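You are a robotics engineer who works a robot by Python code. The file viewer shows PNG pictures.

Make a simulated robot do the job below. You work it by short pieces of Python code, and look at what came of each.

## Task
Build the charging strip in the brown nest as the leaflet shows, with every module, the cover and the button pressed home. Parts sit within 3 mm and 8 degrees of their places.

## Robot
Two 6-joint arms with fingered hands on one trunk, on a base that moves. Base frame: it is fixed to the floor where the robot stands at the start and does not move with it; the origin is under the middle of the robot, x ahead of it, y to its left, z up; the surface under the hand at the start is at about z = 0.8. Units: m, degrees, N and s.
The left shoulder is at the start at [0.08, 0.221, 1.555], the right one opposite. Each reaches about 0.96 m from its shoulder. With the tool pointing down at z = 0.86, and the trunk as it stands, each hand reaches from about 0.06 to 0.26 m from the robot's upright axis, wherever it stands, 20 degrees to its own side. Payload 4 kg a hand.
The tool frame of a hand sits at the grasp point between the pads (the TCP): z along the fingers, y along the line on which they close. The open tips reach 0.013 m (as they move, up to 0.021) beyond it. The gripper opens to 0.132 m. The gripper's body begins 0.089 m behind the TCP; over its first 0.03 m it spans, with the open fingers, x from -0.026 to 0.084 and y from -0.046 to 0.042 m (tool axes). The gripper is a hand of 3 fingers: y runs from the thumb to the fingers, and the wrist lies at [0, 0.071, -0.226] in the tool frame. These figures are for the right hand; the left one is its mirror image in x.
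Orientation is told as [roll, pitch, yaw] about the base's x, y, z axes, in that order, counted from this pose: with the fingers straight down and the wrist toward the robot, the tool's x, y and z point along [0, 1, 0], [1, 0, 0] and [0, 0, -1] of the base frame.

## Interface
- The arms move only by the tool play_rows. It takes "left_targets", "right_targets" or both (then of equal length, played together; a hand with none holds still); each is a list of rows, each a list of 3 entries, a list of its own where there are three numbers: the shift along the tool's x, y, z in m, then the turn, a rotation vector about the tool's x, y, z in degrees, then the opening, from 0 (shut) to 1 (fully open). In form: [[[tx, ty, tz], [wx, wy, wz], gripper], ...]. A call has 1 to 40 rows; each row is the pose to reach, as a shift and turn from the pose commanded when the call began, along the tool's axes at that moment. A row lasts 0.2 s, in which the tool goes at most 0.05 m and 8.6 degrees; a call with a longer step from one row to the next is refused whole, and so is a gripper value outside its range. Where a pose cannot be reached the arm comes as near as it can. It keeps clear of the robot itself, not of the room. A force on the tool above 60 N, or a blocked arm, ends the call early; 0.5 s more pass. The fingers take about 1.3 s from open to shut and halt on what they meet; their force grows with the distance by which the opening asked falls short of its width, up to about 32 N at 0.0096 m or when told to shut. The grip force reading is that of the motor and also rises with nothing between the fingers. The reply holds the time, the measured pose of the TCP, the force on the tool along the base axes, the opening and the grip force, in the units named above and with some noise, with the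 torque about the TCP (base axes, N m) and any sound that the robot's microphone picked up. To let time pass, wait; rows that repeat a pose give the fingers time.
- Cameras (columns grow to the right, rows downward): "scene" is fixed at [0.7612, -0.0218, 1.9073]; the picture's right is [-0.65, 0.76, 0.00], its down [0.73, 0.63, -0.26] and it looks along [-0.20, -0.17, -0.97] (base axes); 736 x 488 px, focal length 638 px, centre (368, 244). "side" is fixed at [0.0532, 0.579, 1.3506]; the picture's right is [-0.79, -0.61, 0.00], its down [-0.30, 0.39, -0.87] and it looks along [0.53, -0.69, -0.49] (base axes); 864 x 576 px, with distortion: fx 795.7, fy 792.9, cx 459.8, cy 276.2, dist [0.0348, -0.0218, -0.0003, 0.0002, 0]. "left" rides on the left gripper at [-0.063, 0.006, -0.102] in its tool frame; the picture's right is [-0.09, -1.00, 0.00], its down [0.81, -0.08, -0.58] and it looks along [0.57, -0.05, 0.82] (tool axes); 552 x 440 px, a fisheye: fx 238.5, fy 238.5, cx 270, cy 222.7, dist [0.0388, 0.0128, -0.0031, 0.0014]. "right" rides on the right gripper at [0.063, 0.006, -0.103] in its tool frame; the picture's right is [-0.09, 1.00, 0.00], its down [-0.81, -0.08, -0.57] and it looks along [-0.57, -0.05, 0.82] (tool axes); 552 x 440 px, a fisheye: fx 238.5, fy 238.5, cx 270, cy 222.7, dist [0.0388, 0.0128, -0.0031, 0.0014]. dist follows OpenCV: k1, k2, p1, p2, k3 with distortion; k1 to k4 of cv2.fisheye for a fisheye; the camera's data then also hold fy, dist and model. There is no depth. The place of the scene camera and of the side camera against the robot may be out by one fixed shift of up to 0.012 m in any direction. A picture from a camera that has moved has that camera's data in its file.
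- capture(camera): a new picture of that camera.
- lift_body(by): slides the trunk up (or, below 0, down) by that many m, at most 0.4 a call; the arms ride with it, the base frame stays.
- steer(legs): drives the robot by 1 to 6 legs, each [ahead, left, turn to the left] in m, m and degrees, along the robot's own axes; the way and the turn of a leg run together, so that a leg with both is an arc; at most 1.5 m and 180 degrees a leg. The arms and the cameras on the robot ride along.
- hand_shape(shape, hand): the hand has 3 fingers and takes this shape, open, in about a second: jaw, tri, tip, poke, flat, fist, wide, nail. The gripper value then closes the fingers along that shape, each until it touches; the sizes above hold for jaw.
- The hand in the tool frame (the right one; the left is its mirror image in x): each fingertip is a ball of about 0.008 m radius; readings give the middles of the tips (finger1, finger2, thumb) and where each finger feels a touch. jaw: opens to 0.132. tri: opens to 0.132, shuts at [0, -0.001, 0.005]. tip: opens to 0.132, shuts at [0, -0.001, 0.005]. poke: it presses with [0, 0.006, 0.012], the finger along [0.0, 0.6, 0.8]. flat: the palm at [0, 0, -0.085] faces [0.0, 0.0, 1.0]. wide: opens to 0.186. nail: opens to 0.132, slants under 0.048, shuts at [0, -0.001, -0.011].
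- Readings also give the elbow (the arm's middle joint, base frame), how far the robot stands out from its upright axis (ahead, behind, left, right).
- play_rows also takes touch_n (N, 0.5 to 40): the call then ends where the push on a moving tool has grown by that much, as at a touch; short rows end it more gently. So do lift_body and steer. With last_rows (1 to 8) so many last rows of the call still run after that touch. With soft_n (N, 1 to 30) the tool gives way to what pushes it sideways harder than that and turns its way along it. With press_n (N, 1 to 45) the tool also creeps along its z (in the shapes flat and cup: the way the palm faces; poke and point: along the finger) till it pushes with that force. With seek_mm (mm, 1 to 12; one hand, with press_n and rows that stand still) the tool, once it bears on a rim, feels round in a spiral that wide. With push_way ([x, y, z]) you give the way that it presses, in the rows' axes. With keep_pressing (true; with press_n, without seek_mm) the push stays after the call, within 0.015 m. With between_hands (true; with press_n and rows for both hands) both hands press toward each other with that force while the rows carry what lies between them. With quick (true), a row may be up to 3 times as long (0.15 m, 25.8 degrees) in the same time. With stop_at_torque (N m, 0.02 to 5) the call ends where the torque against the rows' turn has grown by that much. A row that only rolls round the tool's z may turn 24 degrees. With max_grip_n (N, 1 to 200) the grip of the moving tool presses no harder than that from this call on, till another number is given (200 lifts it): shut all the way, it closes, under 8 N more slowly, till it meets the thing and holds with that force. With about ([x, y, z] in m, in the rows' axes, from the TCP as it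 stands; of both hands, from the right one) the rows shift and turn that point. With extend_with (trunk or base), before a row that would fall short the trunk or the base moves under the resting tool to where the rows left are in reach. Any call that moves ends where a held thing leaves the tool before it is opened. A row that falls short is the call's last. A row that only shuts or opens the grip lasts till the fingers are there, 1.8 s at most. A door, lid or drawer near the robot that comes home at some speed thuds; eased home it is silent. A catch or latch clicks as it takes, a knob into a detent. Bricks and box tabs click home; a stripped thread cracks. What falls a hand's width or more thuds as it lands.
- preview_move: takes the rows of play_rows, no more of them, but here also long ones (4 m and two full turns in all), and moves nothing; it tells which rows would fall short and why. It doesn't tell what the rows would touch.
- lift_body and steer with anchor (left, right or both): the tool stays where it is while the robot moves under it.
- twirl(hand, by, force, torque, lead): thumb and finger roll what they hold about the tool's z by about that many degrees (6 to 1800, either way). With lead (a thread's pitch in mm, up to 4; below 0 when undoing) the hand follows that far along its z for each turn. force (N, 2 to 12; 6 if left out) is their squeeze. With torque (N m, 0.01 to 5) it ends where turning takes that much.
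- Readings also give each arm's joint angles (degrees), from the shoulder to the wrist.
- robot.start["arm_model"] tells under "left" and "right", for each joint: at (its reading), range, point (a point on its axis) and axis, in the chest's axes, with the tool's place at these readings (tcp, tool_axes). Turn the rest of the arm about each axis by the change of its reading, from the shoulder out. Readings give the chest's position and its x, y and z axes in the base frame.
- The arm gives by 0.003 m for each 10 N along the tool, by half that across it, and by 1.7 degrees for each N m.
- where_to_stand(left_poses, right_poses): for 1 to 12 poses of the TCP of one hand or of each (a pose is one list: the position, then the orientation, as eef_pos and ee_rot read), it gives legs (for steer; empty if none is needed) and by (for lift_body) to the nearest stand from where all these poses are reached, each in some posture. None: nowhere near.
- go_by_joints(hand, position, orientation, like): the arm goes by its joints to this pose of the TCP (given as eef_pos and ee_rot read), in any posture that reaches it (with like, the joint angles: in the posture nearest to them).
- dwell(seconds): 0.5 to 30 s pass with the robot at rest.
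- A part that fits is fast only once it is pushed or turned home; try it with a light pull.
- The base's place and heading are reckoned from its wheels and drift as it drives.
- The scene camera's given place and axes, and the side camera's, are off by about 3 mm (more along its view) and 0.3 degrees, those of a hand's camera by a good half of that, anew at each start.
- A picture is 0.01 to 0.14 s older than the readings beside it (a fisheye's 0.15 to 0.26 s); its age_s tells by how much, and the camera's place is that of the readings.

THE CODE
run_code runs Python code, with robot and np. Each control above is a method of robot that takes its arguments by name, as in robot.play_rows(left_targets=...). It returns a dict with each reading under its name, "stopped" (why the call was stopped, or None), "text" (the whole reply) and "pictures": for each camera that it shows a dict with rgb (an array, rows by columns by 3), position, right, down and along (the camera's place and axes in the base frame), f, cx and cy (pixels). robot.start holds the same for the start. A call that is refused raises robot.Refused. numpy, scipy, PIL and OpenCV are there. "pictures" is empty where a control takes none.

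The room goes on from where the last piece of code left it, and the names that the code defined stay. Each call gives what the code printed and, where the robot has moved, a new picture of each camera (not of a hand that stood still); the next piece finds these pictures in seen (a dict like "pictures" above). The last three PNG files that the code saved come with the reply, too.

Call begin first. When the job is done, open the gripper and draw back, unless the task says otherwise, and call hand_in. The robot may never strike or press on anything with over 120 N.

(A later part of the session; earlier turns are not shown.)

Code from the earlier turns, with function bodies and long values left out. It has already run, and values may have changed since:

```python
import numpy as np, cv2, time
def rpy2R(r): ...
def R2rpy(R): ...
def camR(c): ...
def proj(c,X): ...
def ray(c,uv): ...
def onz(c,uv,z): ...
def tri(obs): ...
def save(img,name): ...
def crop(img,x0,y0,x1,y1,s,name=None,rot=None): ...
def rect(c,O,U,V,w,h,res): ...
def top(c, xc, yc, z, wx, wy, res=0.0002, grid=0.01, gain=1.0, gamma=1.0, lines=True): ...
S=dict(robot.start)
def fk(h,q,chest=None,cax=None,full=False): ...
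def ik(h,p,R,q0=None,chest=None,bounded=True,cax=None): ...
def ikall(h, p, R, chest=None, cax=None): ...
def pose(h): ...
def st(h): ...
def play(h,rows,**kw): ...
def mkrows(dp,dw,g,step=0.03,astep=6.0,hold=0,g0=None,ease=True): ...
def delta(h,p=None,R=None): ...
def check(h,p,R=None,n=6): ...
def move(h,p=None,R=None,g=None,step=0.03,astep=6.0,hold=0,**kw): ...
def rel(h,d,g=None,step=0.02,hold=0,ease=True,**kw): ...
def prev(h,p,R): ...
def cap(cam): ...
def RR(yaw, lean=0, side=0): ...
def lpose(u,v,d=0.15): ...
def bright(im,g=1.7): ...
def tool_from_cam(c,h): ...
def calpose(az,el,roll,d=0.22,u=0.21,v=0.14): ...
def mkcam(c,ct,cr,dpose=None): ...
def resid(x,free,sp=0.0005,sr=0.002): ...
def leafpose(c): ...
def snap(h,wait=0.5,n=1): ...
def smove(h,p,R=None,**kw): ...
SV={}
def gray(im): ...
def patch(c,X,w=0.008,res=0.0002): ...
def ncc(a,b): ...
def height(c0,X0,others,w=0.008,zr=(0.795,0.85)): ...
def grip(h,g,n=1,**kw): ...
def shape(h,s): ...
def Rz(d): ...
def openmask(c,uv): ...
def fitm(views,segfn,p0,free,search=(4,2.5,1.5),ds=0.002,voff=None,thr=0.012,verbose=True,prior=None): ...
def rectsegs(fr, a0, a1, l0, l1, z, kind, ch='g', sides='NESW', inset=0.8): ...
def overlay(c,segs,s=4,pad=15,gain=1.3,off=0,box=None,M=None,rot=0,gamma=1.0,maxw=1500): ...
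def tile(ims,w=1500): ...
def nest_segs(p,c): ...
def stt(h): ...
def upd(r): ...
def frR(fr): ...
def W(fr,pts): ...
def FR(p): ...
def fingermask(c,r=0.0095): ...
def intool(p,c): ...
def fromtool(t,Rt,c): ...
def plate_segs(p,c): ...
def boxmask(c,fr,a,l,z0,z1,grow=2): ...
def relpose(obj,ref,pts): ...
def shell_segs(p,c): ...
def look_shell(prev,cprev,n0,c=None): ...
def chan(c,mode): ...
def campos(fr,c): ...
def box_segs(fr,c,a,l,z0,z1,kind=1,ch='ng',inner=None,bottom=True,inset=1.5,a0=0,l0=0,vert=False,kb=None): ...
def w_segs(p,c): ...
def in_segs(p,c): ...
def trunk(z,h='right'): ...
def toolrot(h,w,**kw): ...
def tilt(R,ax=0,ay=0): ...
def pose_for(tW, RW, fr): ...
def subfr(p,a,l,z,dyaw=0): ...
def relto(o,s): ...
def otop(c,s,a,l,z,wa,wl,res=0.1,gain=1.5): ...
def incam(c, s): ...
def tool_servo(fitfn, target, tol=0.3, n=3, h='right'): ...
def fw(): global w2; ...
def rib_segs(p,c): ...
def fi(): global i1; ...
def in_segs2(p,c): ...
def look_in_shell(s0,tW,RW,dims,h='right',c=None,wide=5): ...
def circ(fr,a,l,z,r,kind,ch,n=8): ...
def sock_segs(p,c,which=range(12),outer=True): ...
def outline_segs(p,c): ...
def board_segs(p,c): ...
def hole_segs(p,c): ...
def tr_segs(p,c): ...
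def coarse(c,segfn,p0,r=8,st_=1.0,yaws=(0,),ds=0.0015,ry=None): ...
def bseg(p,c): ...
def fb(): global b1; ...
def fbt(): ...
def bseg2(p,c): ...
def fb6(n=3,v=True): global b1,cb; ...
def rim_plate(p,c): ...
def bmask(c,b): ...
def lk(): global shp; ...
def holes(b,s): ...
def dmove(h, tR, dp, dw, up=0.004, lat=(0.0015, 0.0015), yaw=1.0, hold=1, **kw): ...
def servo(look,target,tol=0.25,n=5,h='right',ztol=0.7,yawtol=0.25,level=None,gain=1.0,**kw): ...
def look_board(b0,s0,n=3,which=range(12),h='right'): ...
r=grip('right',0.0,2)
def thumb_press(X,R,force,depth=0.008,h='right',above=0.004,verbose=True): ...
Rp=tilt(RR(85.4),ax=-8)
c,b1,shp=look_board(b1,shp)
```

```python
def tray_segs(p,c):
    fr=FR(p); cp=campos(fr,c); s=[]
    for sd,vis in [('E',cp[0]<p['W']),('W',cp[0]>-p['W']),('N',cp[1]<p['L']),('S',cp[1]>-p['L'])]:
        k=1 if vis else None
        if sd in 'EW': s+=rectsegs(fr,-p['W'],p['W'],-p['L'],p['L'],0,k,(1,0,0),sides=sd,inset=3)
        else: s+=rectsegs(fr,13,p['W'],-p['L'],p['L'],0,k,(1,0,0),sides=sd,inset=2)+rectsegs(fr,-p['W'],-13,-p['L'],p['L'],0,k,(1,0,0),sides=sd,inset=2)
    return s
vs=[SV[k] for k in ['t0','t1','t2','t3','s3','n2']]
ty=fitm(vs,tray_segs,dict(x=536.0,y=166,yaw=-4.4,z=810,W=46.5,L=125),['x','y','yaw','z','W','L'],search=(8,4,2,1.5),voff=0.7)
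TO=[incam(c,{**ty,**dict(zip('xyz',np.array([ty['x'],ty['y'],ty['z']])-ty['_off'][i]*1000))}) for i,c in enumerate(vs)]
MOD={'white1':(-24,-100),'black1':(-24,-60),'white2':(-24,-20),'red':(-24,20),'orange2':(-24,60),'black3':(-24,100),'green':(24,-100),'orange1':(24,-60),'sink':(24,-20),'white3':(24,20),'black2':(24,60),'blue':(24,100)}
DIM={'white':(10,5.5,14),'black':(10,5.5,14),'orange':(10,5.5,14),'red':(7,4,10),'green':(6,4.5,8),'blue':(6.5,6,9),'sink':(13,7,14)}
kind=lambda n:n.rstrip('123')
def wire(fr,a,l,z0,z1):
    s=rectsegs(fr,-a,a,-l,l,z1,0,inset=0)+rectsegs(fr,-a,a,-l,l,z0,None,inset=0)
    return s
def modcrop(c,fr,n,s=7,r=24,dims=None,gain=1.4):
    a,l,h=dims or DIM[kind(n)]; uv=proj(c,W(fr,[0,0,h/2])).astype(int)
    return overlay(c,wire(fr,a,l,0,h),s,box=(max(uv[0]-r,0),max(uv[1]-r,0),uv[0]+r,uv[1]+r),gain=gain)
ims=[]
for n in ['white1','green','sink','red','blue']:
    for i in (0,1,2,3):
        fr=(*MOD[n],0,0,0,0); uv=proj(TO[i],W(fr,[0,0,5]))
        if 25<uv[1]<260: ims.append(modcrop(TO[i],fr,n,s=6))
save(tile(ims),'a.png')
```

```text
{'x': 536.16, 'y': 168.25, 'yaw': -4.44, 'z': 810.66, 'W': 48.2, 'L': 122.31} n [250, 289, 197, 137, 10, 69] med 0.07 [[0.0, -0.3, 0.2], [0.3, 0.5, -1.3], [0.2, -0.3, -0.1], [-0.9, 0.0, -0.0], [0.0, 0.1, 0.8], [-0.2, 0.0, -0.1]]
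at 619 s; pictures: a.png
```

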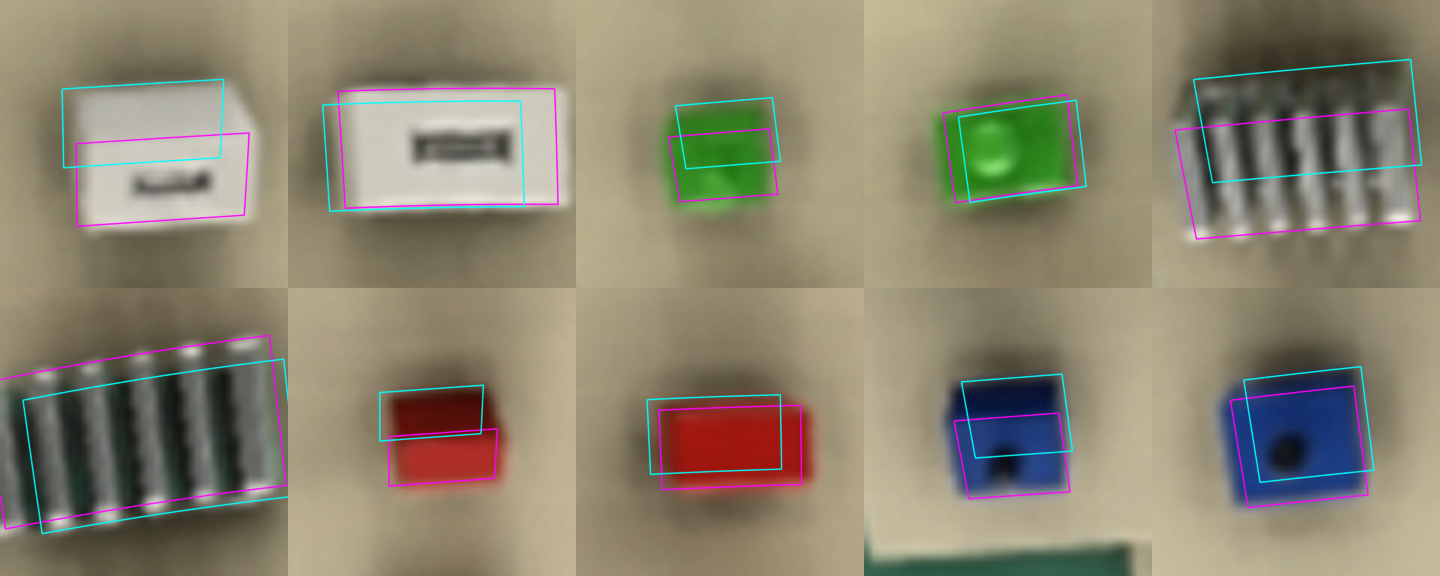

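```python
CH={'white':(-1.0,0,1.6),'black':(-0.5,-0.5,0),'orange':(1,-0.7,-0.5),'red':(0.7,-1.2,0),'green':(-1,0.8,-0.5),'blue':(-1,0,0.7),'sink':(-2,0,2.4)}
def mod_segs(k):
    def f(p,c):
        fr=FR(p); a,l,h=[p.get(q,d) for q,d in zip('alh',DIM[k])]
        s=box_segs(fr,c,a,l,0,h,1,CH[k],inner=None,inset=1.0)
        if k not in('black',): s=[(A,B,(1 if kd is None and k!='sink' else kd),ch) for A,B,kd,ch in s]
        # vertical silhouette edges
        cp=campos(fr,c); cs=[(a,-l),(a,l),(-a,l),(-a,-l)]; vis=[cp[0]>a,cp[1]>l,cp[0]<-a,cp[1]<-l]  # faces E,N,W,S follow each corner
        for i,(x,y) in enumerate(cs):
            v0,v1=vis[i-1],vis[i]; A,B=W(fr,[x,y,1.5]),W(fr,[x,y,h-1.5])
            s.append((A,B,1,CH[k]) if (v0 and not v1) else (B,A,1 if (v1 and not v0) else None,CH[k]))
        return s
    return f
MF={}; ims=[]
for n,(a,l) in MOD.items():
    k=kind(n); fr=(np.sign(a)*25,l,0,0,0,0)
    vs=[c for c in TO[:4] if 25<proj(c,W(fr,[0,0,5]))[1]<300]
    print(n,end=' ')
    MF[n]=fitm(vs,mod_segs(k),dict(x=fr[0],y=l,yaw=0,z=0,**dict(zip('alh',DIM[k]))),['x','y','yaw','a','l','h'],search=(2.5,2,1.5),ds=0.0008,thr=0.006)
    if n in ('white1','green','sink','red','blue','black2','orange2'):
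        for c in vs[-2:]:
            uv=proj(c,W(fr,[0,0,5])).astype(int); ims.append(overlay(c,mod_segs(k)(MF[n],c),5,box=(max(uv[0]-29,0),max(uv[1]-24,0),uv[0]+29,uv[1]+24)))
save(tile(ims),'a.png')
```

```text
white1 {'x': -24.99, 'y': -99.9, 'yaw': 0.46, 'a': 9.94, 'l': 5.68, 'h': 14.57} n [118, 125] med 0.18 
black1 {'x': -24.93, 'y': -60.26, 'yaw': 0.44, 'a': 9.71, 'l': 5.2, 'h': 15.14} n [92, 92] med 0.13 
white2 {'x': -25.06, 'y': -19.95, 'yaw': 0.22, 'a': 9.96, 'l': 5.6, 'h': 14.2} n [97, 115, 98] med 0.22 
red {'x': -25.14, 'y': 20.19, 'yaw': -0.38, 'a': 6.55, 'l': 3.45, 'h': 11.23} n [70, 71, 62] med 0.13 
orange2 {'x': -25.13, 'y': 60.18, 'yaw': -0.18, 'a': 9.79, 'l': 5.57, 'h': 14.1} n [117, 106, 101] med 0.18 
black3 {'x': -25.19, 'y': 100.12, 'yaw': 0.23, 'a': 9.73, 'l': 5.45, 'h': 13.31} n [80, 88, 88] med 0.12 
green {'x': 24.92, 'y': -100.04, 'yaw': 1.38, 'a': 5.6, 'l': 3.91, 'h': 10.15} n [52, 52] med 0.15 
orange1 {'x': 24.97, 'y': -59.99, 'yaw': 0.06, 'a': 9.68, 'l': 5.43, 'h': 15.26} n [115, 96] med 0.14 
sink {'x': 24.92, 'y': -19.47, 'yaw': 0.14, 'a': 12.81, 'l': 6.43, 'h': 14.7} n [71, 111, 96] med 0.27 
white3 {'x': 24.95, 'y': 20.21, 'yaw': 0.46, 'a': 9.98, 'l': 5.68, 'h': 14.02} n [88, 125, 96] med 0.23 
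black2 {'x': 25.15, 'y': 60.11, 'yaw': 0.14, 'a': 9.7, 'l': 5.37, 'h': 13.67} n [88, 88, 86] med 0.12 
blue {'x': 25.08, 'y': 100.19, 'yaw': -0.41, 'a': 6.71, 'l': 5.75, 'h': 8.2} n [76, 76, 73] med 0.12
at 619 s; pictures: a.png
```

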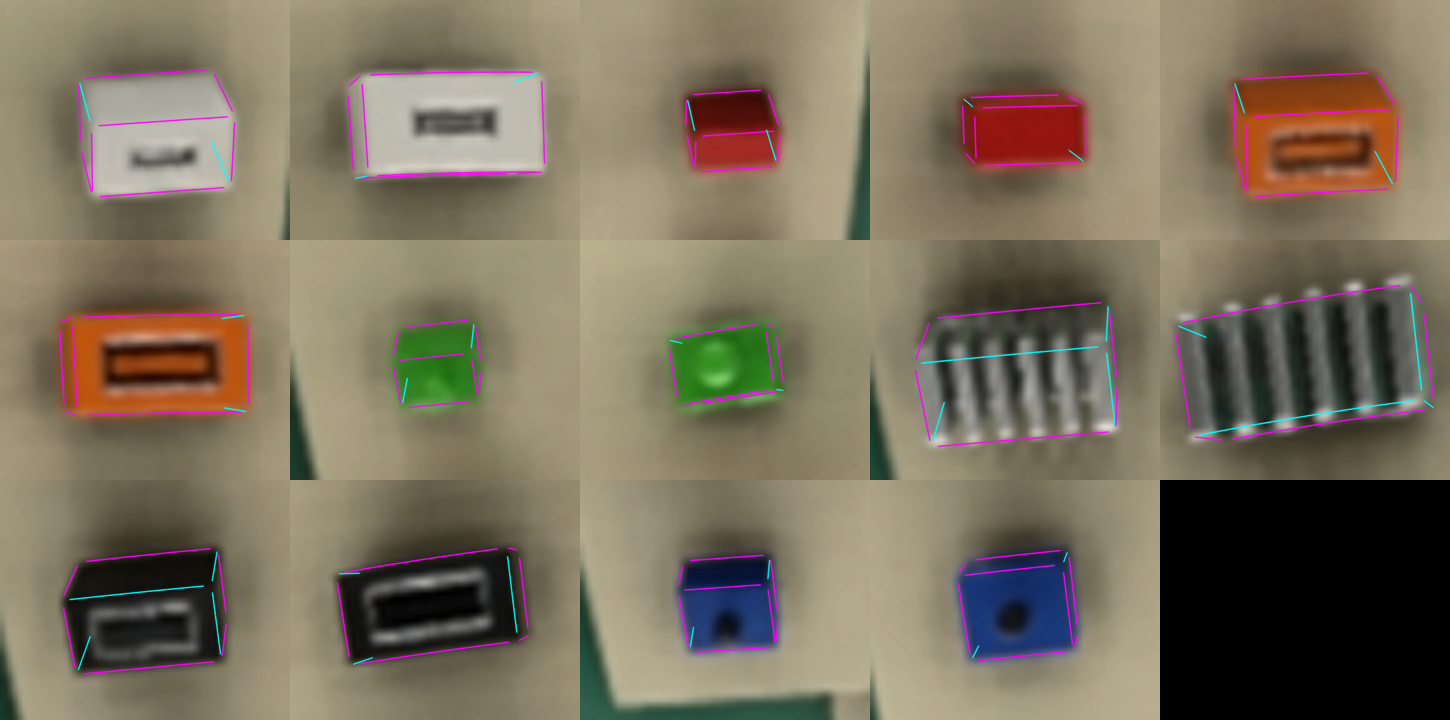

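```python
DIM.update(white=(10,5.6,14),black=(9.75,5.35,14),orange=(9.8,5.5,14),red=(6.7,3.5,11),green=(5.7,3.95,9.5),blue=(6.8,5.8,8.2),sink=(12.9,6.6,14.3))
for by in (0.40,0.43,0.46):
  for cz in (1.38,1.42):
    print(by,cz,[ (nm,ik('right',np.array(p),RR(yaw),[20,10,0,80,20,-55,140],chest=[0.005,by,cz])) for nm,p,yaw in [('far',(0.52,0.27,0.83),197),('last',(0.48,-0.295,0.835),197)]])
smove('right',[0.55,-0.2,0.885],RR(50,12))
smove('right',[0.55,-0.2,0.885],RR(-30,12))
smove('right',[0.54,-0.2,0.90],RR(-110,0)); st('right')
x,y,hd=S['robot x, y, heading']; print(x,y,hd)
r=upd(robot.steer(legs=[[0.0-x,0.43-y,0]])); print(r['stopped'],S['robot x, y, heading'],S['chest position']); st('right')
```

```text
0.4 1.38 [('far', (array([-11. ,   0.6,   0. , 104. ,   5.6, -64.8, 172. ]), 2.8800054815297345)), ('last', (array([ 55.1,  37. ,   0. ,  52. ,  38.9, -78.3, 102.8]), 8.947866549635268e-13))]
0.4 1.42 [('far', (array([-11.2,   0.1,   0. ,  97.9,   5.4, -58.3, 172. ]), 1.4241049238681884)), ('last', (array([ 55.1,  39.1,   0. ,  41.4,  40.3, -71.8,  97.2]), 3.2572720679069417e-13))]
0.43 1.38 [('far', (array([ -7. ,  -0. ,   0. , 104.7,   7.6, -65.4, 168.6]), 4.954157980131866e-13)), ('last', (array([ 56.6,  43.7,   0. ,  39.9,  39.9, -75.1,  98. ]), 4.297097557299711e-13))]
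0.43 1.42 [('far', (array([ -7. ,  -0.6,   0. ,  98.6,   8.1, -58.8, 167.6]), 1.3515083386214705e-13)), ('last', (array([ 56.6,  50.2,   0. ,  20.3,  43. , -65.2,  88.8]), 9.98472003712713e-12))]
0.46 1.38 [('far', (array([ -2.4,  -0.4,   0. , 105.1,  10.7, -66.1, 163.9]), 2.593135478702516e-13)), ('last', (array([ 58.1,  57.8,   0. ,  12.1,  43.2, -65.5,  87.2]), 1.131485730157723))]
0.46 1.42 [('far', (array([ -2.4,  -0.9,   0. ,  99. ,  11.4, -59.6, 162.4]), 1.1595438668635569e-11)), ('last', (array([ 57.8,  54.5,   0. ,  12.1,  44.8, -60.2,  83.4]), 13.396627806197655))]
right p [ 0.5401 -0.2003  0.9002] r [-0.1, 0.0, -110.2] F [0.3, -0.8, -0.9] M [-0.03, 0.01, 0.04] op 0.1039 gf 0.1 q [-0.7, 6.5, 0.0, 78.6, 39.3, -73.4, 102.5] stop None cz 1.5625
0.0163 -0.0472 -0.5
None [0.0067, 0.4398, -1.1] [0.0114, 0.4372, 1.5633]
right p [0.5272 0.2791 0.9016] r [-0.2, 0.2, -110.5] F [0.9, 0.1, -0.6] M [0.03, -0.03, 0.0] op 0.1039 gf 0.0 q [-0.7, 6.5, 0.0, 78.6, 39.3, -73.4, 102.4] stop None cz 1.5633
at 633 s; pictures: scene, right, left, side
```

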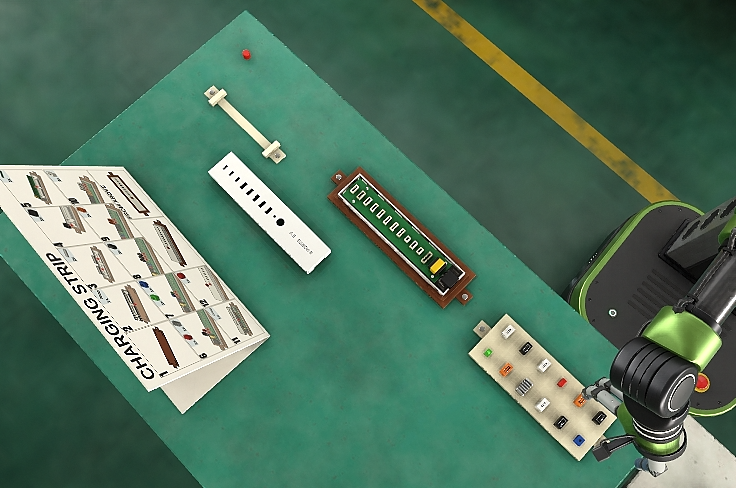

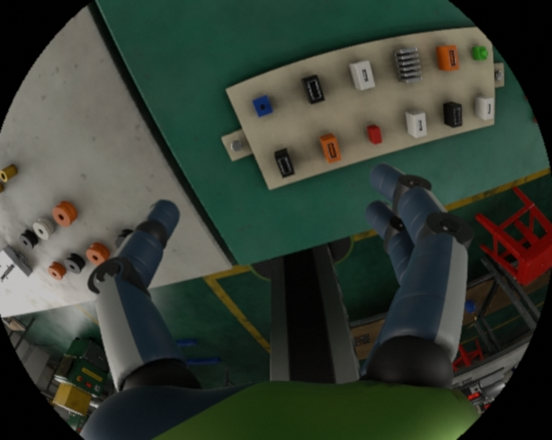

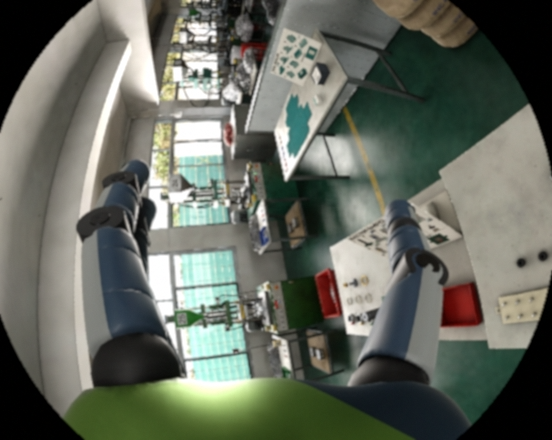

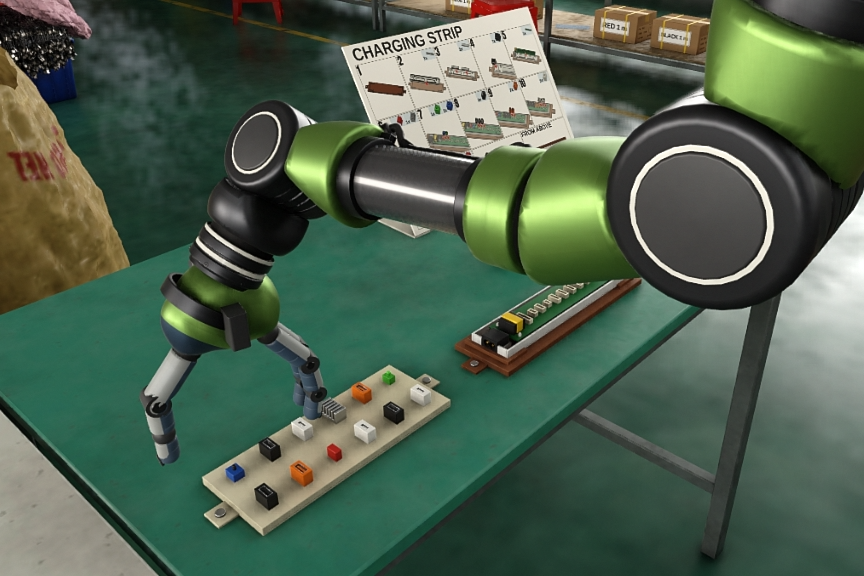

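```python
def cl(p): return {k:(round(float(v),2) if np.isscalar(v) else v) for k,v in p.items() if not k.startswith('_')}
print()
print(MOD,DIM,CH); print(cl(ty),cl(b1),cl(shp))
```

```text
crop (img, x0, y0, x1, y1, s, name=None, rot=None) | rpy2R (r) | R2rpy (R) | camR (c) | proj (c, X) | ray (c, uv) | onz (c, uv, z) | tri (obs) | save (img, name) | rect (c, O, U, V, w, h, res) | top (c, xc, yc, z, wx, wy, res=0.0002, grid=0.01, gain=1.0, gamma=1.0, lines=True) | upd (r) | fk (h, q, chest=None, cax=None, full=False) | ik (h, p, R, q0=None, chest=None, bounded=True, cax=None) | ikall (h, p, R, chest=None, cax=None) | pose (h) | st (h) | play (h, rows, **kw) | mkrows (dp, dw, g, step=0.03, astep=6.0, hold=0, g0=None, ease=True) | delta (h, p=None, R=None) | check (h, p, R=None, n=6) | move (h, p=None, R=None, g=None, step=0.03, astep=6.0, hold=0, **kw) | rel (h, d, g=None, step=0.02, hold=0, ease=True, **kw) | prev (h, p, R) | cap (cam) | RR (yaw, lean=0, side=0) | lpose (u, v, d=0.15) | bright (im, g=1.7) | tool_from_cam (c, h) | calpose (az, el, roll, d=0.22, u=0.21, v=0.14) | W (fr, pts) | snap (h, wait=0.5, n=1) | cl (p) | mkcam (c, ct, cr, dpose=None) | resid (x, free, sp=0.0005, sr=0.002) | leafpose (c) | smove (h, p, R=None, **kw) | gray (im) | patch (c, X, w=0.008, res=0.0002) | ncc (a, b) | height (c0, X0, others, w=0.008, zr=(0.795, 0.85)) | grip (h, g, n=1, **kw) | shape (h, s) | Rz (d) | chan (c, mode) | openmask (c, uv) | fitm (views, segfn, p0, free, search=(4, 2.5, 1.5), ds=0.002, voff=None, thr=0.012, verbose=True, prior=None) | rectsegs (fr, a0, a1, l0, l1, z, kind, ch='g', sides='NESW', inset=0.8) | overlay (c, segs, s=4, pad=15, gain=1.3, off=0, box=None, M=None, rot=0, gamma=1.0, maxw=1500) | tile (ims, w=1500) | shell_segs (p, c) | nest_segs (p, c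) | stt (h) | frR (fr) | FR (p) | fingermask (c, r=0.0095) | intool (p, c) | fromtool (t, Rt, c) | plate_segs (p, c) | boxmask (c, fr, a, l, z0, z1, grow=2) | relpose (obj, ref, pts) | look_shell (prev, cprev, n0, c=None) | _chan0 (c, mode) | campos (fr, c) | box_segs (fr, c, a, l, z0, z1, kind=1, ch='ng', inner=None, bottom=True, inset=1.5, a0=0, l0=0, vert=False, kb=None) | w_segs (p, c) | in_segs (p, c) | trunk (z, h='right') | toolrot (h, w, **kw) | tilt (R, ax=0, ay=0) | pose_for (tW, RW, fr) | subfr (p, a, l, z, dyaw=0) | look_in_shell (s0, tW, RW, dims, h='right', c=None, wide=5) | relto (o, s) | servo (look, target, tol=0.25, n=5, h='right', ztol=0.7, yawtol=0.25, level=None, gain=1.0, **kw) | lk () | rib_segs (p, c) | otop (c, s, a, l, z, wa, wl, res=0.1, gain=1.5) | incam (c, s) | tool_servo (fitfn, target, tol=0.3, n=3, h='right') | fw () | fi () | in_segs2 (p, c) | circ (fr, a, l, z, r, kind, ch, n=8) | sock_segs (p, c, which=range(0, 12), outer=True) | outline_segs (p, c) | hole_segs (p, c) | board_segs (p, c) | tr_segs (p, c) | coarse (c, segfn, p0, r=8, st_=1.0, yaws=(0,), ds=0.0015, ry=None) | bseg (p, c) | fb () | fbt () | fb6 (n=3, v=True) | bseg2 (p, c) | rim_plate (p, c) | bmask (c, b) | holes (b, s) | dmove (h, tR, dp, dw, up=0.004, lat=(0.0015, 0.0015), yaw=1.0, hold=1, **kw) | look_board (b0, s0, n=3, which=range(0, 12), h='right') | thumb_press (X, R, force, depth=0.008, h='right', above=0.004, verbose=True) | tray_segs (p, c) | kind (n) | wire (fr, a, l, z0, z1) | modcrop (c, fr, n, s=7, r=24, dims=None, gain=1.4) | mod_segs (k) | f (h, p, R) | 
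{'white1': (-24, -100), 'black1': (-24, -60), 'white2': (-24, -20), 'red': (-24, 20), 'orange2': (-24, 60), 'black3': (-24, 100), 'green': (24, -100), 'orange1': (24, -60), 'sink': (24, -20), 'white3': (24, 20), 'black2': (24, 60), 'blue': (24, 100)} {'white': (10, 5.6, 14), 'black': (9.75, 5.35, 14), 'orange': (9.8, 5.5, 14), 'red': (6.7, 3.5, 11), 'green': (5.7, 3.95, 9.5), 'blue': (6.8, 5.8, 8.2), 'sink': (12.9, 6.6, 14.3)} {'white': (-1.0, 0, 1.6), 'black': (-0.5, -0.5, 0), 'orange': (1, -0.7, -0.5), 'red': (0.7, -1.2, 0), 'green': (-1, 0.8, -0.5), 'blue': (-1, 0, 0.7), 'sink': (-2, 0, 2.4)}
{'x': 536.16, 'y': 168.25, 'yaw': -4.44, 'z': 810.66, 'W': 48.2, 'L': 122.31} {'x': 489.04, 'y': -180.79, 'yaw': -4.72, 'z': 821.4, 'ta': -0.1, 'tl': 0.0} {'x': 489.03, 'y': -180.95, 'z': 807.99, 'yaw': -4.74, 'ta': 0.0, 'tl': 0.0}
at 633 s; pictures: none, as the robot has not moved
```

```python
stt('right'); print(S['right_joint angles'])
c=fingermask(snap('right',n=3))
t0_=coarse(c,tray_segs,cl(ty),r=10,st_=1.0,yaws=(-1,-0.5,0,0.5,1))
t1_=fitm([c],tray_segs,t0_,['x','y','yaw','z'],search=(3,2,1.5))
print(cl(t1_))
save(overlay(c,tray_segs(t1_,c),2,box=(0,0,552,440)),'a.png')
sc=cap('scene'); save(bright(sc['rgb'],1.2),'b.png')
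```

```text
right p [0.5272 0.2791 0.9016] r [-0.2, 0.2, -110.5] F [0.9, 0.1, -0.6] M [0.03, -0.03, 0.0] op 0.1039 gf 0.0 
   tips [[0.012, 0.0597, 0.0054], [-0.012, 0.0596, 0.0057], [-0.0006, -0.062, 0.0046]] touch None cz 1.5633 {}
[-0.7, 6.5, 0.0, 78.6, 39.3, -73.4, 102.4]
{'x': 532.74, 'y': 172.52, 'yaw': -5.13, 'z': 810.13} n [267] med 0.03 
{'x': 532.74, 'y': 172.52, 'yaw': -5.13, 'z': 810.13, 'W': 48.2, 'L': 122.31}
at 633 s; pictures: scene, side, a.png, b.png
```

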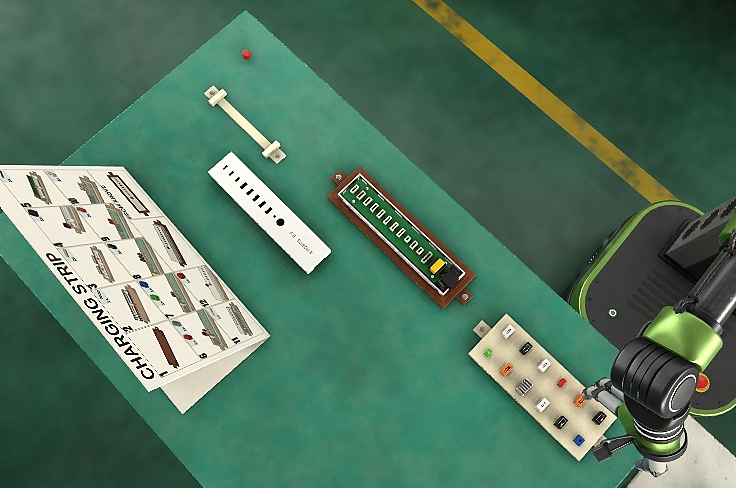

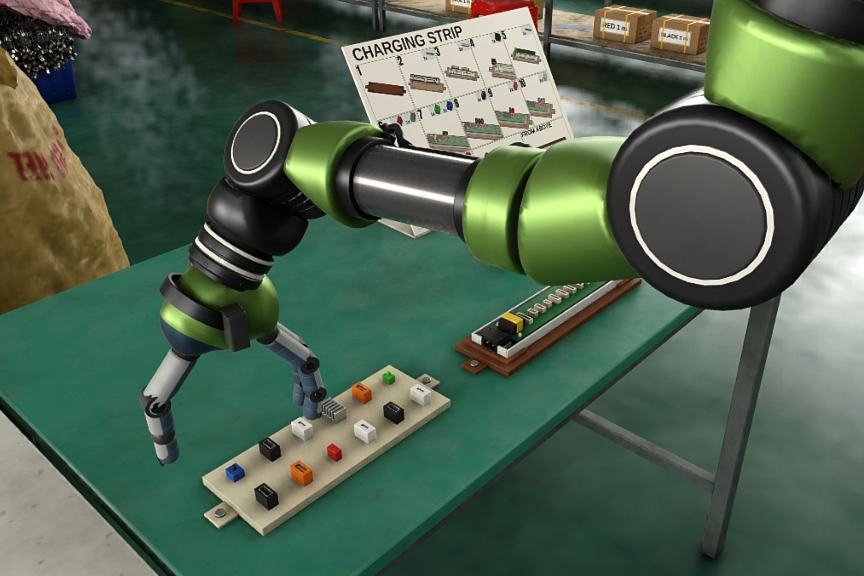

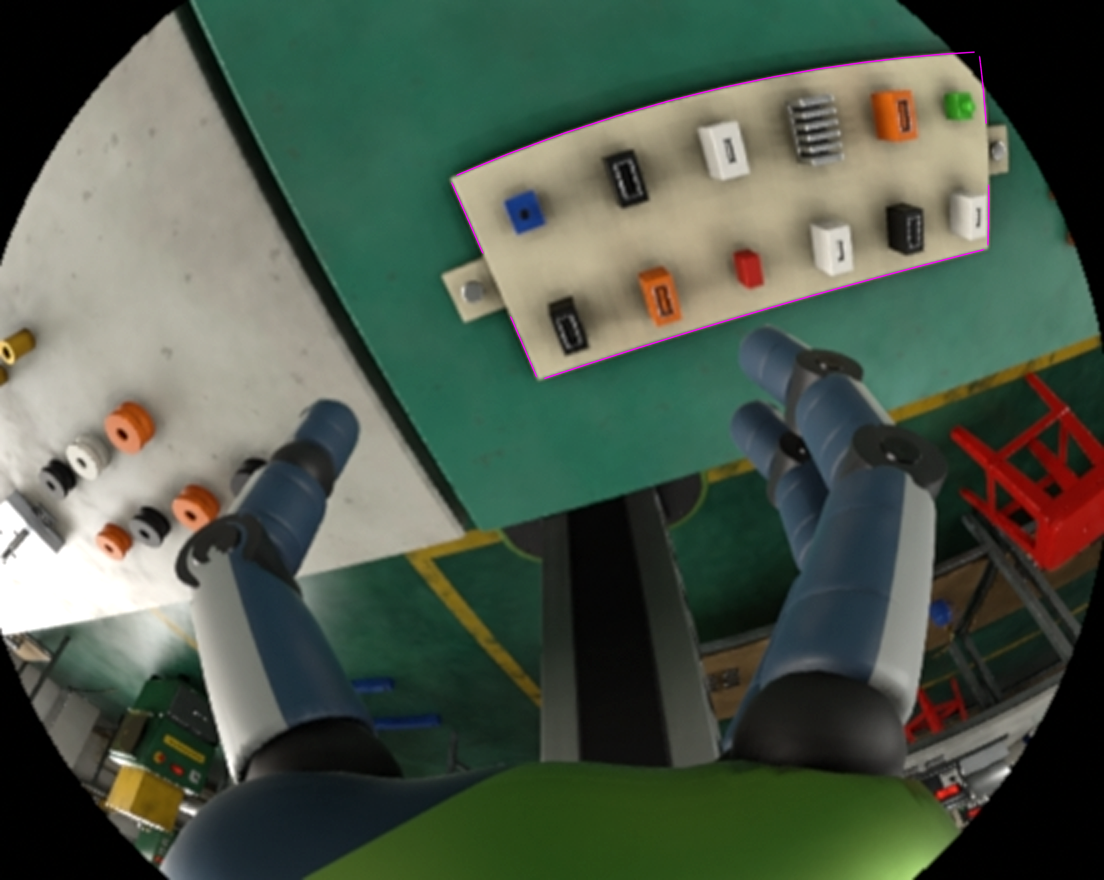

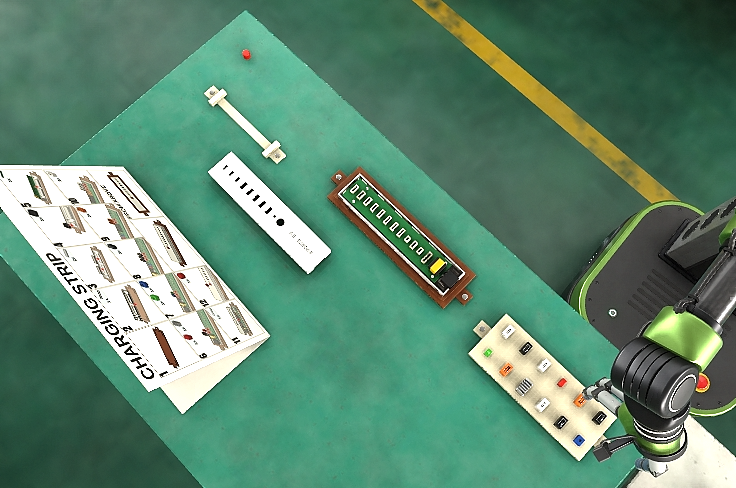

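```python
ty0=dict(cl(ty)); ty=cl(t1_)
# predicted board / shell in the present odometry
dyaw=ty['yaw']-ty0['yaw']
def reloc(p):
    v=Rz(dyaw)@[p['x']-ty0['x'],p['y']-ty0['y'],0]; return {**cl(p),'x':ty['x']+v[0],'y':ty['y']+v[1],'yaw':p['yaw']+dyaw}
b2=reloc(b1); s2=reloc(shp); print(b2)
MOD={k:(25*np.sign(a),l) for k,(a,l) in MOD.items()}
def theta(k): return np.degrees(np.arcsin(12/(2*DIM[k][0]+12.6)))
def grasp_pose(fr,k,zb,th=None):
    # module frame fr (origin at its underside), ball centres zb mm above the underside
    th=theta(k) if th is None else th
    R=RR(fr[2]+180+th); O=W(fr,[0,0,zb]); return O-R@np.array([-0.006,-0.0005,0.0045]),R
fr=subfr(ty,*MOD['sink'],0); p,R=grasp_pose(fr,'sink',11)
print(p,R2rpy(R),theta('sink'))
# check pinch line direction
d=R@np.array([-0.012,np.sqrt((2*DIM['sink'][0]+12.6)**2-144)/1000,0]); print('pinch dir',np.degrees(np.arctan2(d[1],d[0]))-180, fr[2])
smove('right',np.array([0.54,0.22,0.90]),RR(-140),g=0.45); stt('right')
trunk(1.39); stt('right'); print(S['right_joint angles'])
print(check('right',p+[0,0,0.03],R))
```

```text
{'x': np.float64(481.4168819399498), 'y': np.float64(-175.92745697496983), 'yaw': -5.407240132866854, 'z': 821.4, 'ta': -0.1, 'tl': 0.0}
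[0.5567 0.1444 0.8256] [   0.      0.   -166.92] 18.20995686428301
pinch dir -5.1299999999999955 -5.13
right p [0.5395 0.2209 0.8996] r [-0.3, 0.1, -139.8] F [-0.4, 0.3, 0.3] M [0.02, 0.0, -0.01] op 0.0593 gf 0.1 
   tips [[0.0112, 0.0376, 0.0056], [-0.0122, 0.0372, 0.0047], [-0.0003, -0.0379, 0.0039]] touch None cz 1.5625 {}
right p [0.5393 0.2206 0.9   ] r [-0.3, 0.1, -139.9] F [0.4, -0.4, -0.5] M [0.0, 0.0, -0.02] op 0.0593 gf 0.0 
   tips [[0.0112, 0.0376, 0.0056], [-0.0122, 0.0372, 0.0047], [-0.0002, -0.0394, 0.0036]] touch None cz 1.3909 {}
[5.0, 5.7, 0.0, 108.5, 28.0, -84.7, 138.8]
(array([ 11.3,   5.5,   0. , 101.1,  17.1, -70.4, 154.1]), 1.8085746802162257e-12)
at 639 s; pictures: scene, right, left, side
```

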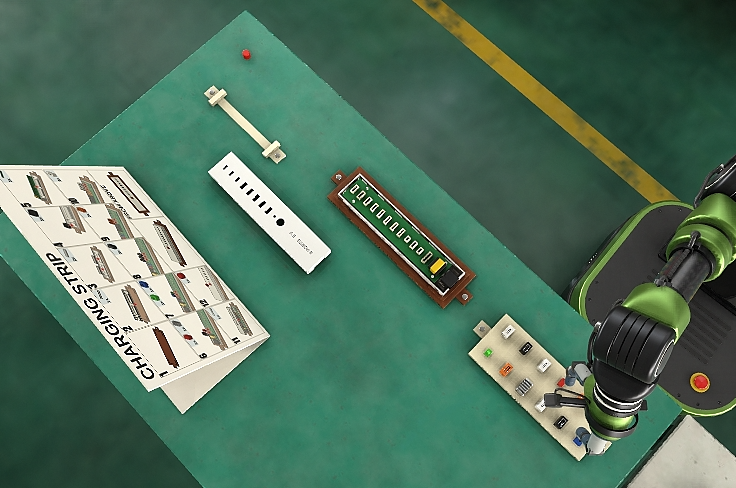

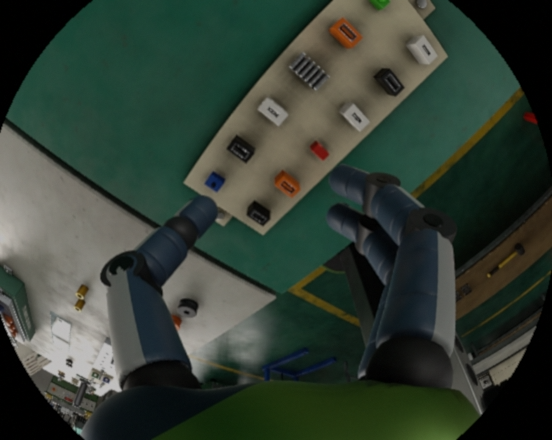

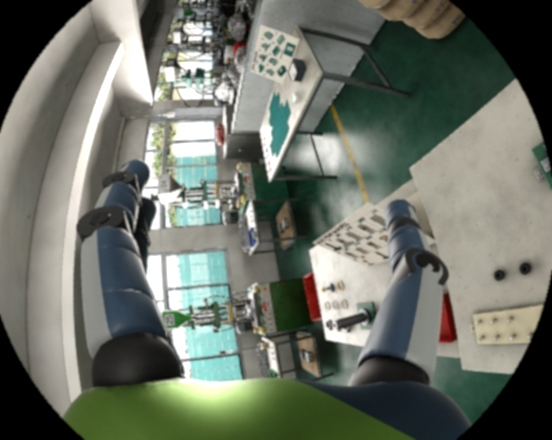

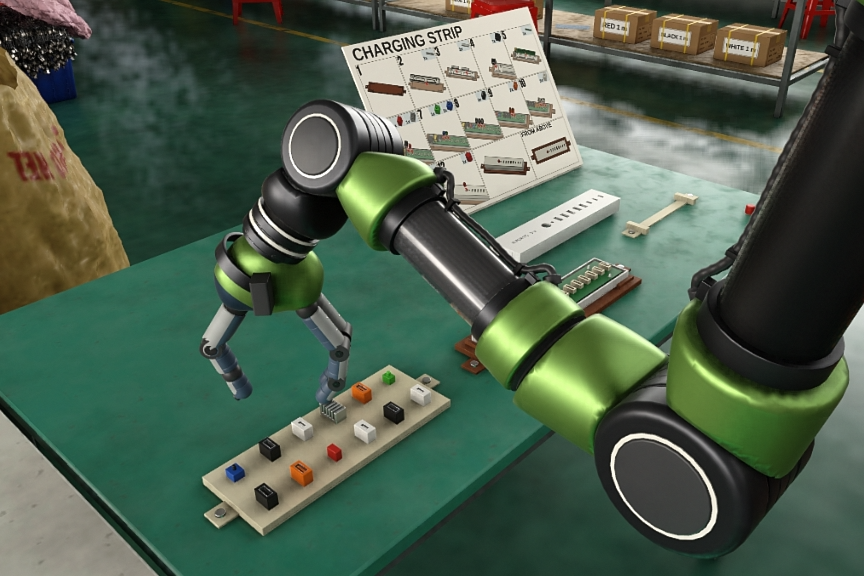

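```python
print({k:v for k,v in S.items() if 'elbow' in k})
fr=subfr(ty,*MOD['sink'],0); p,R=grasp_pose(fr,'sink',11)
smove('right',p+[0,0,0.05],R,g=0.27); smove('right',p+[0,0,0.018],R,step=0.012,hold=1); stt('right'); print({k:v for k,v in S.items() if 'elbow' in k},S['right_joint angles'])
c=fingermask(snap('right',n=3))
t=coarse(c,tray_segs,ty,r=3); t=fitm([c],tray_segs,t,['x','y','yaw','z'],search=(3,2,1.5)); 
fr=subfr(t,*MOD['sink'],0)
m0=dict(x=fr[0],y=fr[1],yaw=fr[2],z=fr[3])
m=fitm([c],mod_segs('sink'),m0,['x','y','yaw'],search=(3,2,1.5),ds=0.0007)
print(relto(m,t),intool(m,c)[0]*1000)
save(overlay(c,tray_segs(t,c)+wire(FR(m),*DIM['sink'][:2],0,DIM['sink'][2]),2,box=(0,0,552,440)),'a.png')
save(tile([modcrop(c,FR(m),'sink',s=8,r=45),crop(bright(c['rgb'],1.4),*[int(v) for v in np.r_[proj(c,W(FR(m),[0,0,7]))-45,proj(c,W(FR(m),[0,0,7]))+45]],8)]),'b.png')
```

```text
{'left_elbow': [0.4194, 0.8387, 1.3567], 'right_elbow': [0.1562, 0.2087, 1.0189]}
right p [0.5586 0.1438 0.8426] r [-0.3, 0.0, -167.3] F [0.1, 0.2, -0.4] M [0.03, 0.0, -0.01] op 0.0352 gf 0.0 
   tips [[0.0124, 0.0261, 0.0046], [-0.0117, 0.0258, 0.005], [0.0, -0.0277, 0.0037]] touch None cz 1.3908 {}
{'left_elbow': [0.4183, 0.8401, 1.3577], 'right_elbow': [0.1529, 0.2008, 1.0198]} [11.1, 5.3, 0.0, 99.2, 17.2, -68.0, 154.0]
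{'x': 533.27, 'y': 172.13, 'yaw': -5.2, 'z': 810.05} n [237] med 0.12 
{'x': 556.28, 'y': 150.71, 'yaw': -5.88} n [118] med 0.2 
(array([ 24.8576, -19.2502,   0.    ]), array([ 0.    ,  0.    , -0.6746])) [-7.1853  0.6533 32.3552]
at 643 s; pictures: scene, right, side, a.png, b.png
```

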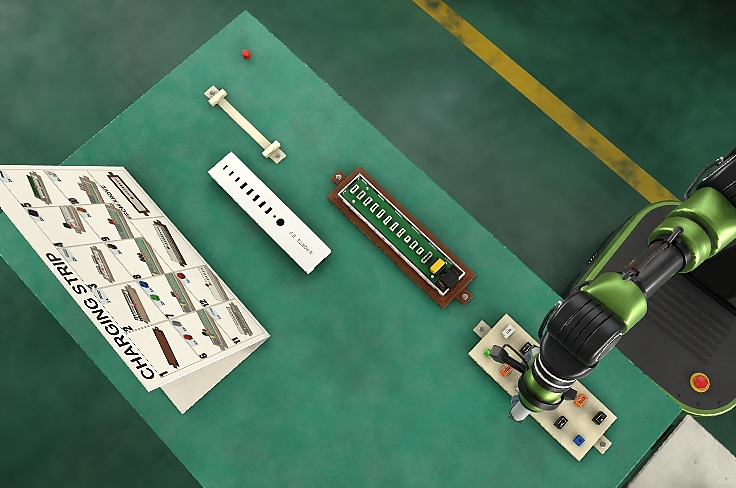

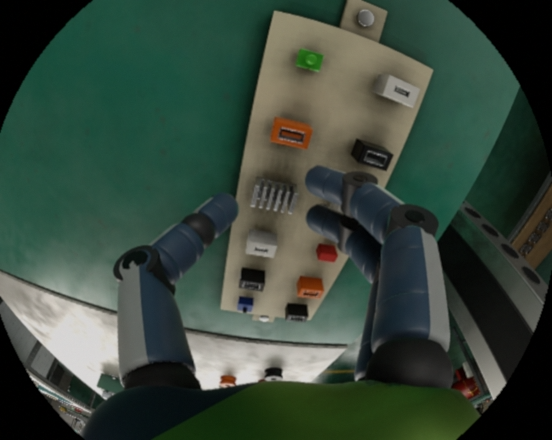

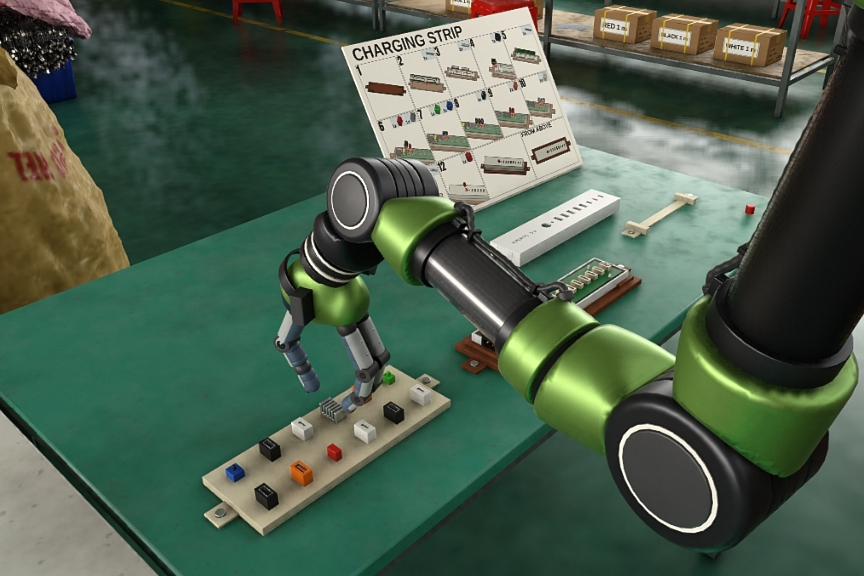

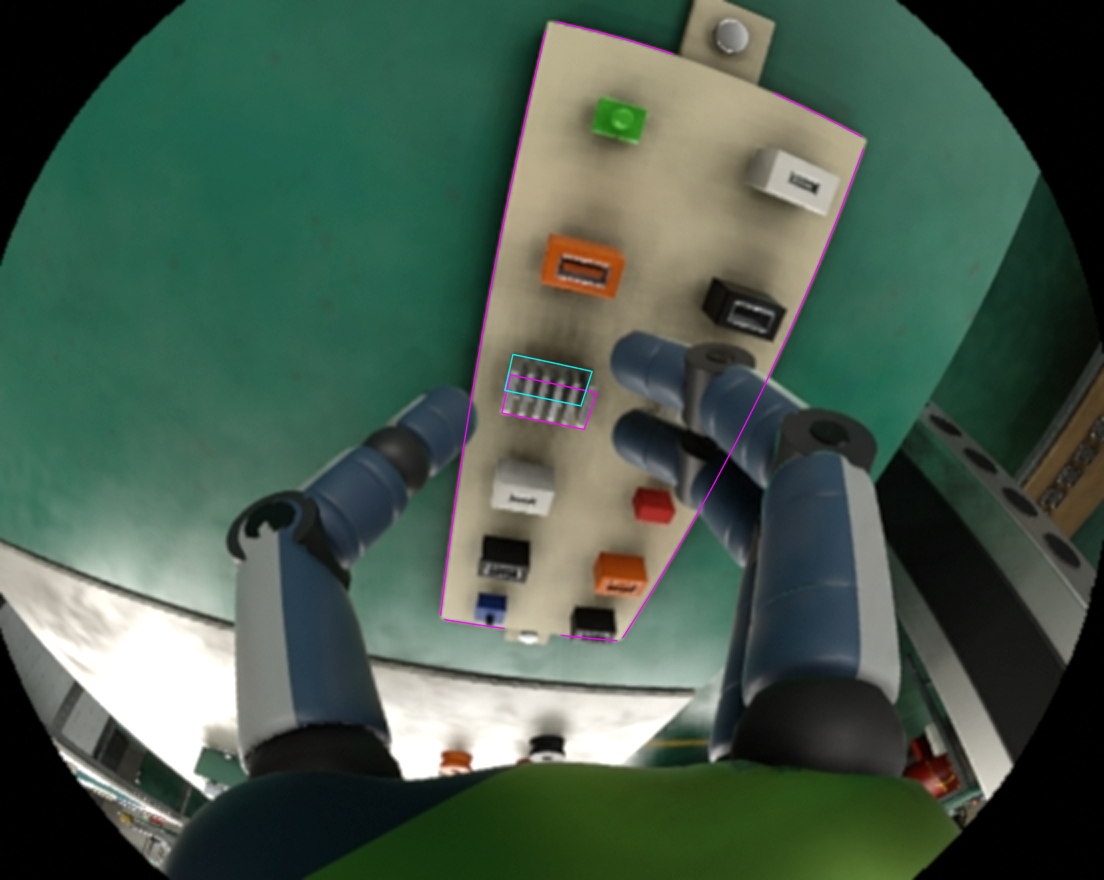

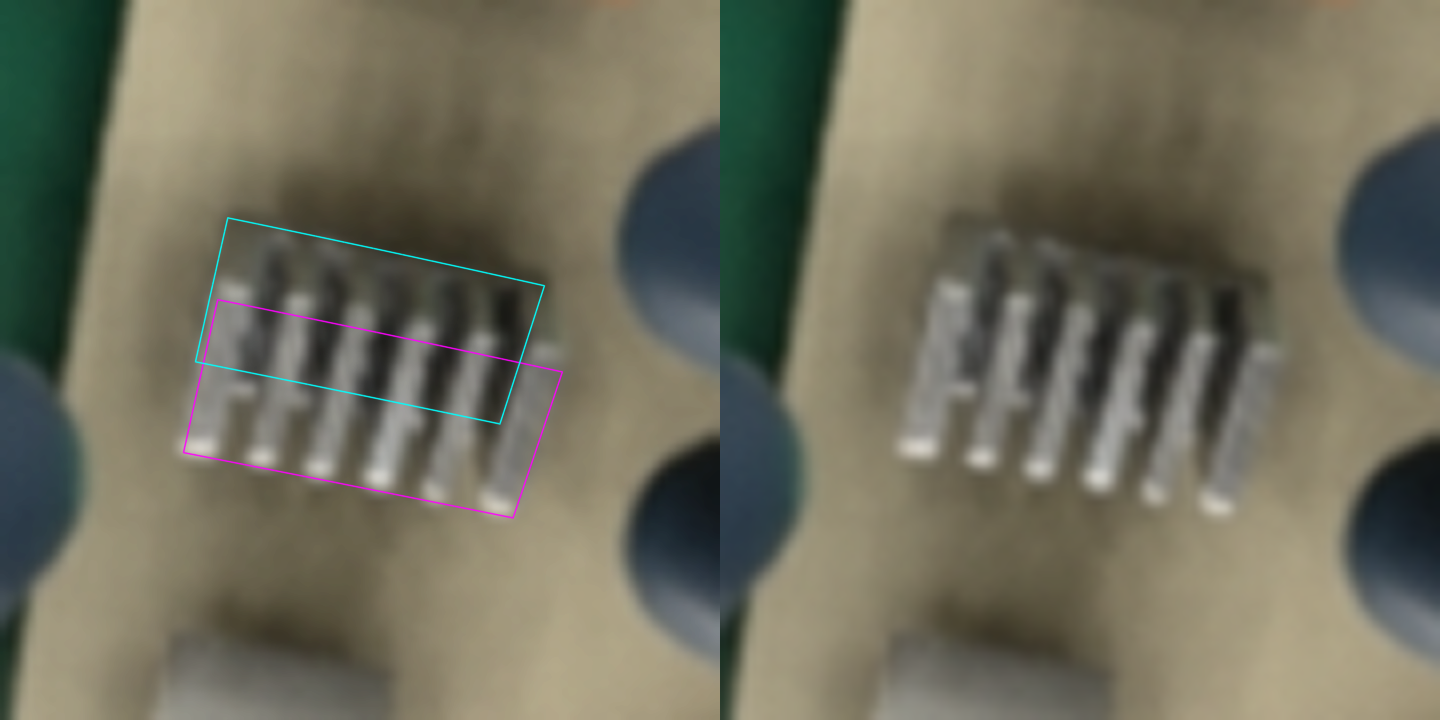

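```python
DIM['sink']=(13,7,13.8)
def look_tray(n=2):
    global ty
    c=fingermask(snap('right',n=n))
    t=coarse(c,tray_segs,ty,r=3); t=fitm([c],tray_segs,t,['x','y','yaw','z'],search=(3,2,1.5),verbose=False); return c,t
def modfr(t,name):
    fr=subfr(t,*MOD[name],0); return dict(x=fr[0],y=fr[1],yaw=fr[2],z=fr[3])
def centre_on(name,zb,th=None,tgt=(-5.9,-0.8),tol=0.3,n=3,ztol=0.5):
    k=kind(name); th=theta(k) if th is None else th
    for i in range(n+1):
        c,t=look_tray(); m=modfr(t,name); tt,Rt=intool(m,c); tt*=1000
        e=tt-np.array([tgt[0],tgt[1],4.5+zb]); dy=(m['yaw']+180+th-R2rpy(c['tR'])[2]+180)%360-180
        print('  in tool',tt.round(2),'dyaw',round(dy,2),'tray',cl(t),'tp',c['tp'])
        if (np.abs(e[:2]).max()<tol and abs(e[2])<ztol and abs(dy)<0.6) or i==n: return c,t,m
        if abs(e[2])<ztol*0.6: e[2]=0
        d=c['tR']@e/1000
        dmove('right',c['tR'],d,np.array([0,0,dy]),up=0.003,lat=(0.001,0.001),yaw=0.7,touch_n=4)
def zoom(c,X,r=60,s=6,gain=1.4,segs=None):
    uv=proj(c,X).round().astype(int); box=(max(uv[0]-r,0),max(uv[1]-r,0),min(uv[0]+r,c['rgb'].shape[1]),min(uv[1]+r,c['rgb'].shape[0]))
    return overlay(c,segs,s,box=box,gain=gain) if segs else crop(bright(c['rgb'],gain),*box,s)
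c,t,m=centre_on('sink',11+8,n=1)
rel('right',[0,0,-0.008],step=0.002,touch_n=3)
c,t,m=centre_on('sink',11)
stt('right')
X=W(FR(m),[0,0,7])
save(tile([zoom(c,X,segs=wire(FR(m),13,7,0,13.8)),zoom(c,X)]),'a.png')
sd=cap('side'); save(zoom(sd,X,r=70,s=6),'b.png')
```

```text
in tool [-6.45  0.72 32.38] dyaw 0.27 tray {'x': 533.29, 'y': 172.16, 'yaw': -5.21, 'z': 810.13, 'W': 48.2, 'L': 122.31} tp [0.5585 0.1438 0.8425]
  in tool [-5.61 -0.95 23.2 ] dyaw -0.19 tray {'x': 534.06, 'y': 173.36, 'yaw': -5.26, 'z': 810.29, 'W': 48.2, 'L': 122.31} tp [0.5575 0.1455 0.8335]
  in tool [-6.12 -0.8  15.03] dyaw -0.18 tray {'x': 533.0, 'y': 172.84, 'yaw': -5.28, 'z': 810.56, 'W': 48.2, 'L': 122.31} tp [0.5567 0.1445 0.8256]
right p [0.5567 0.1445 0.8256] r [-0.1, -0.1, -166.9] F [0.7, -0.3, 0.3] M [-0.04, 0.0, 0.04] op 0.0352 gf 0.1 
   tips [[0.0124, 0.0261, 0.0046], [-0.0117, 0.0258, 0.005], [0.0, -0.0277, 0.0037]] touch None cz 1.3908 {}
at 649 s; pictures: scene, right, side, a.png, b.png
```

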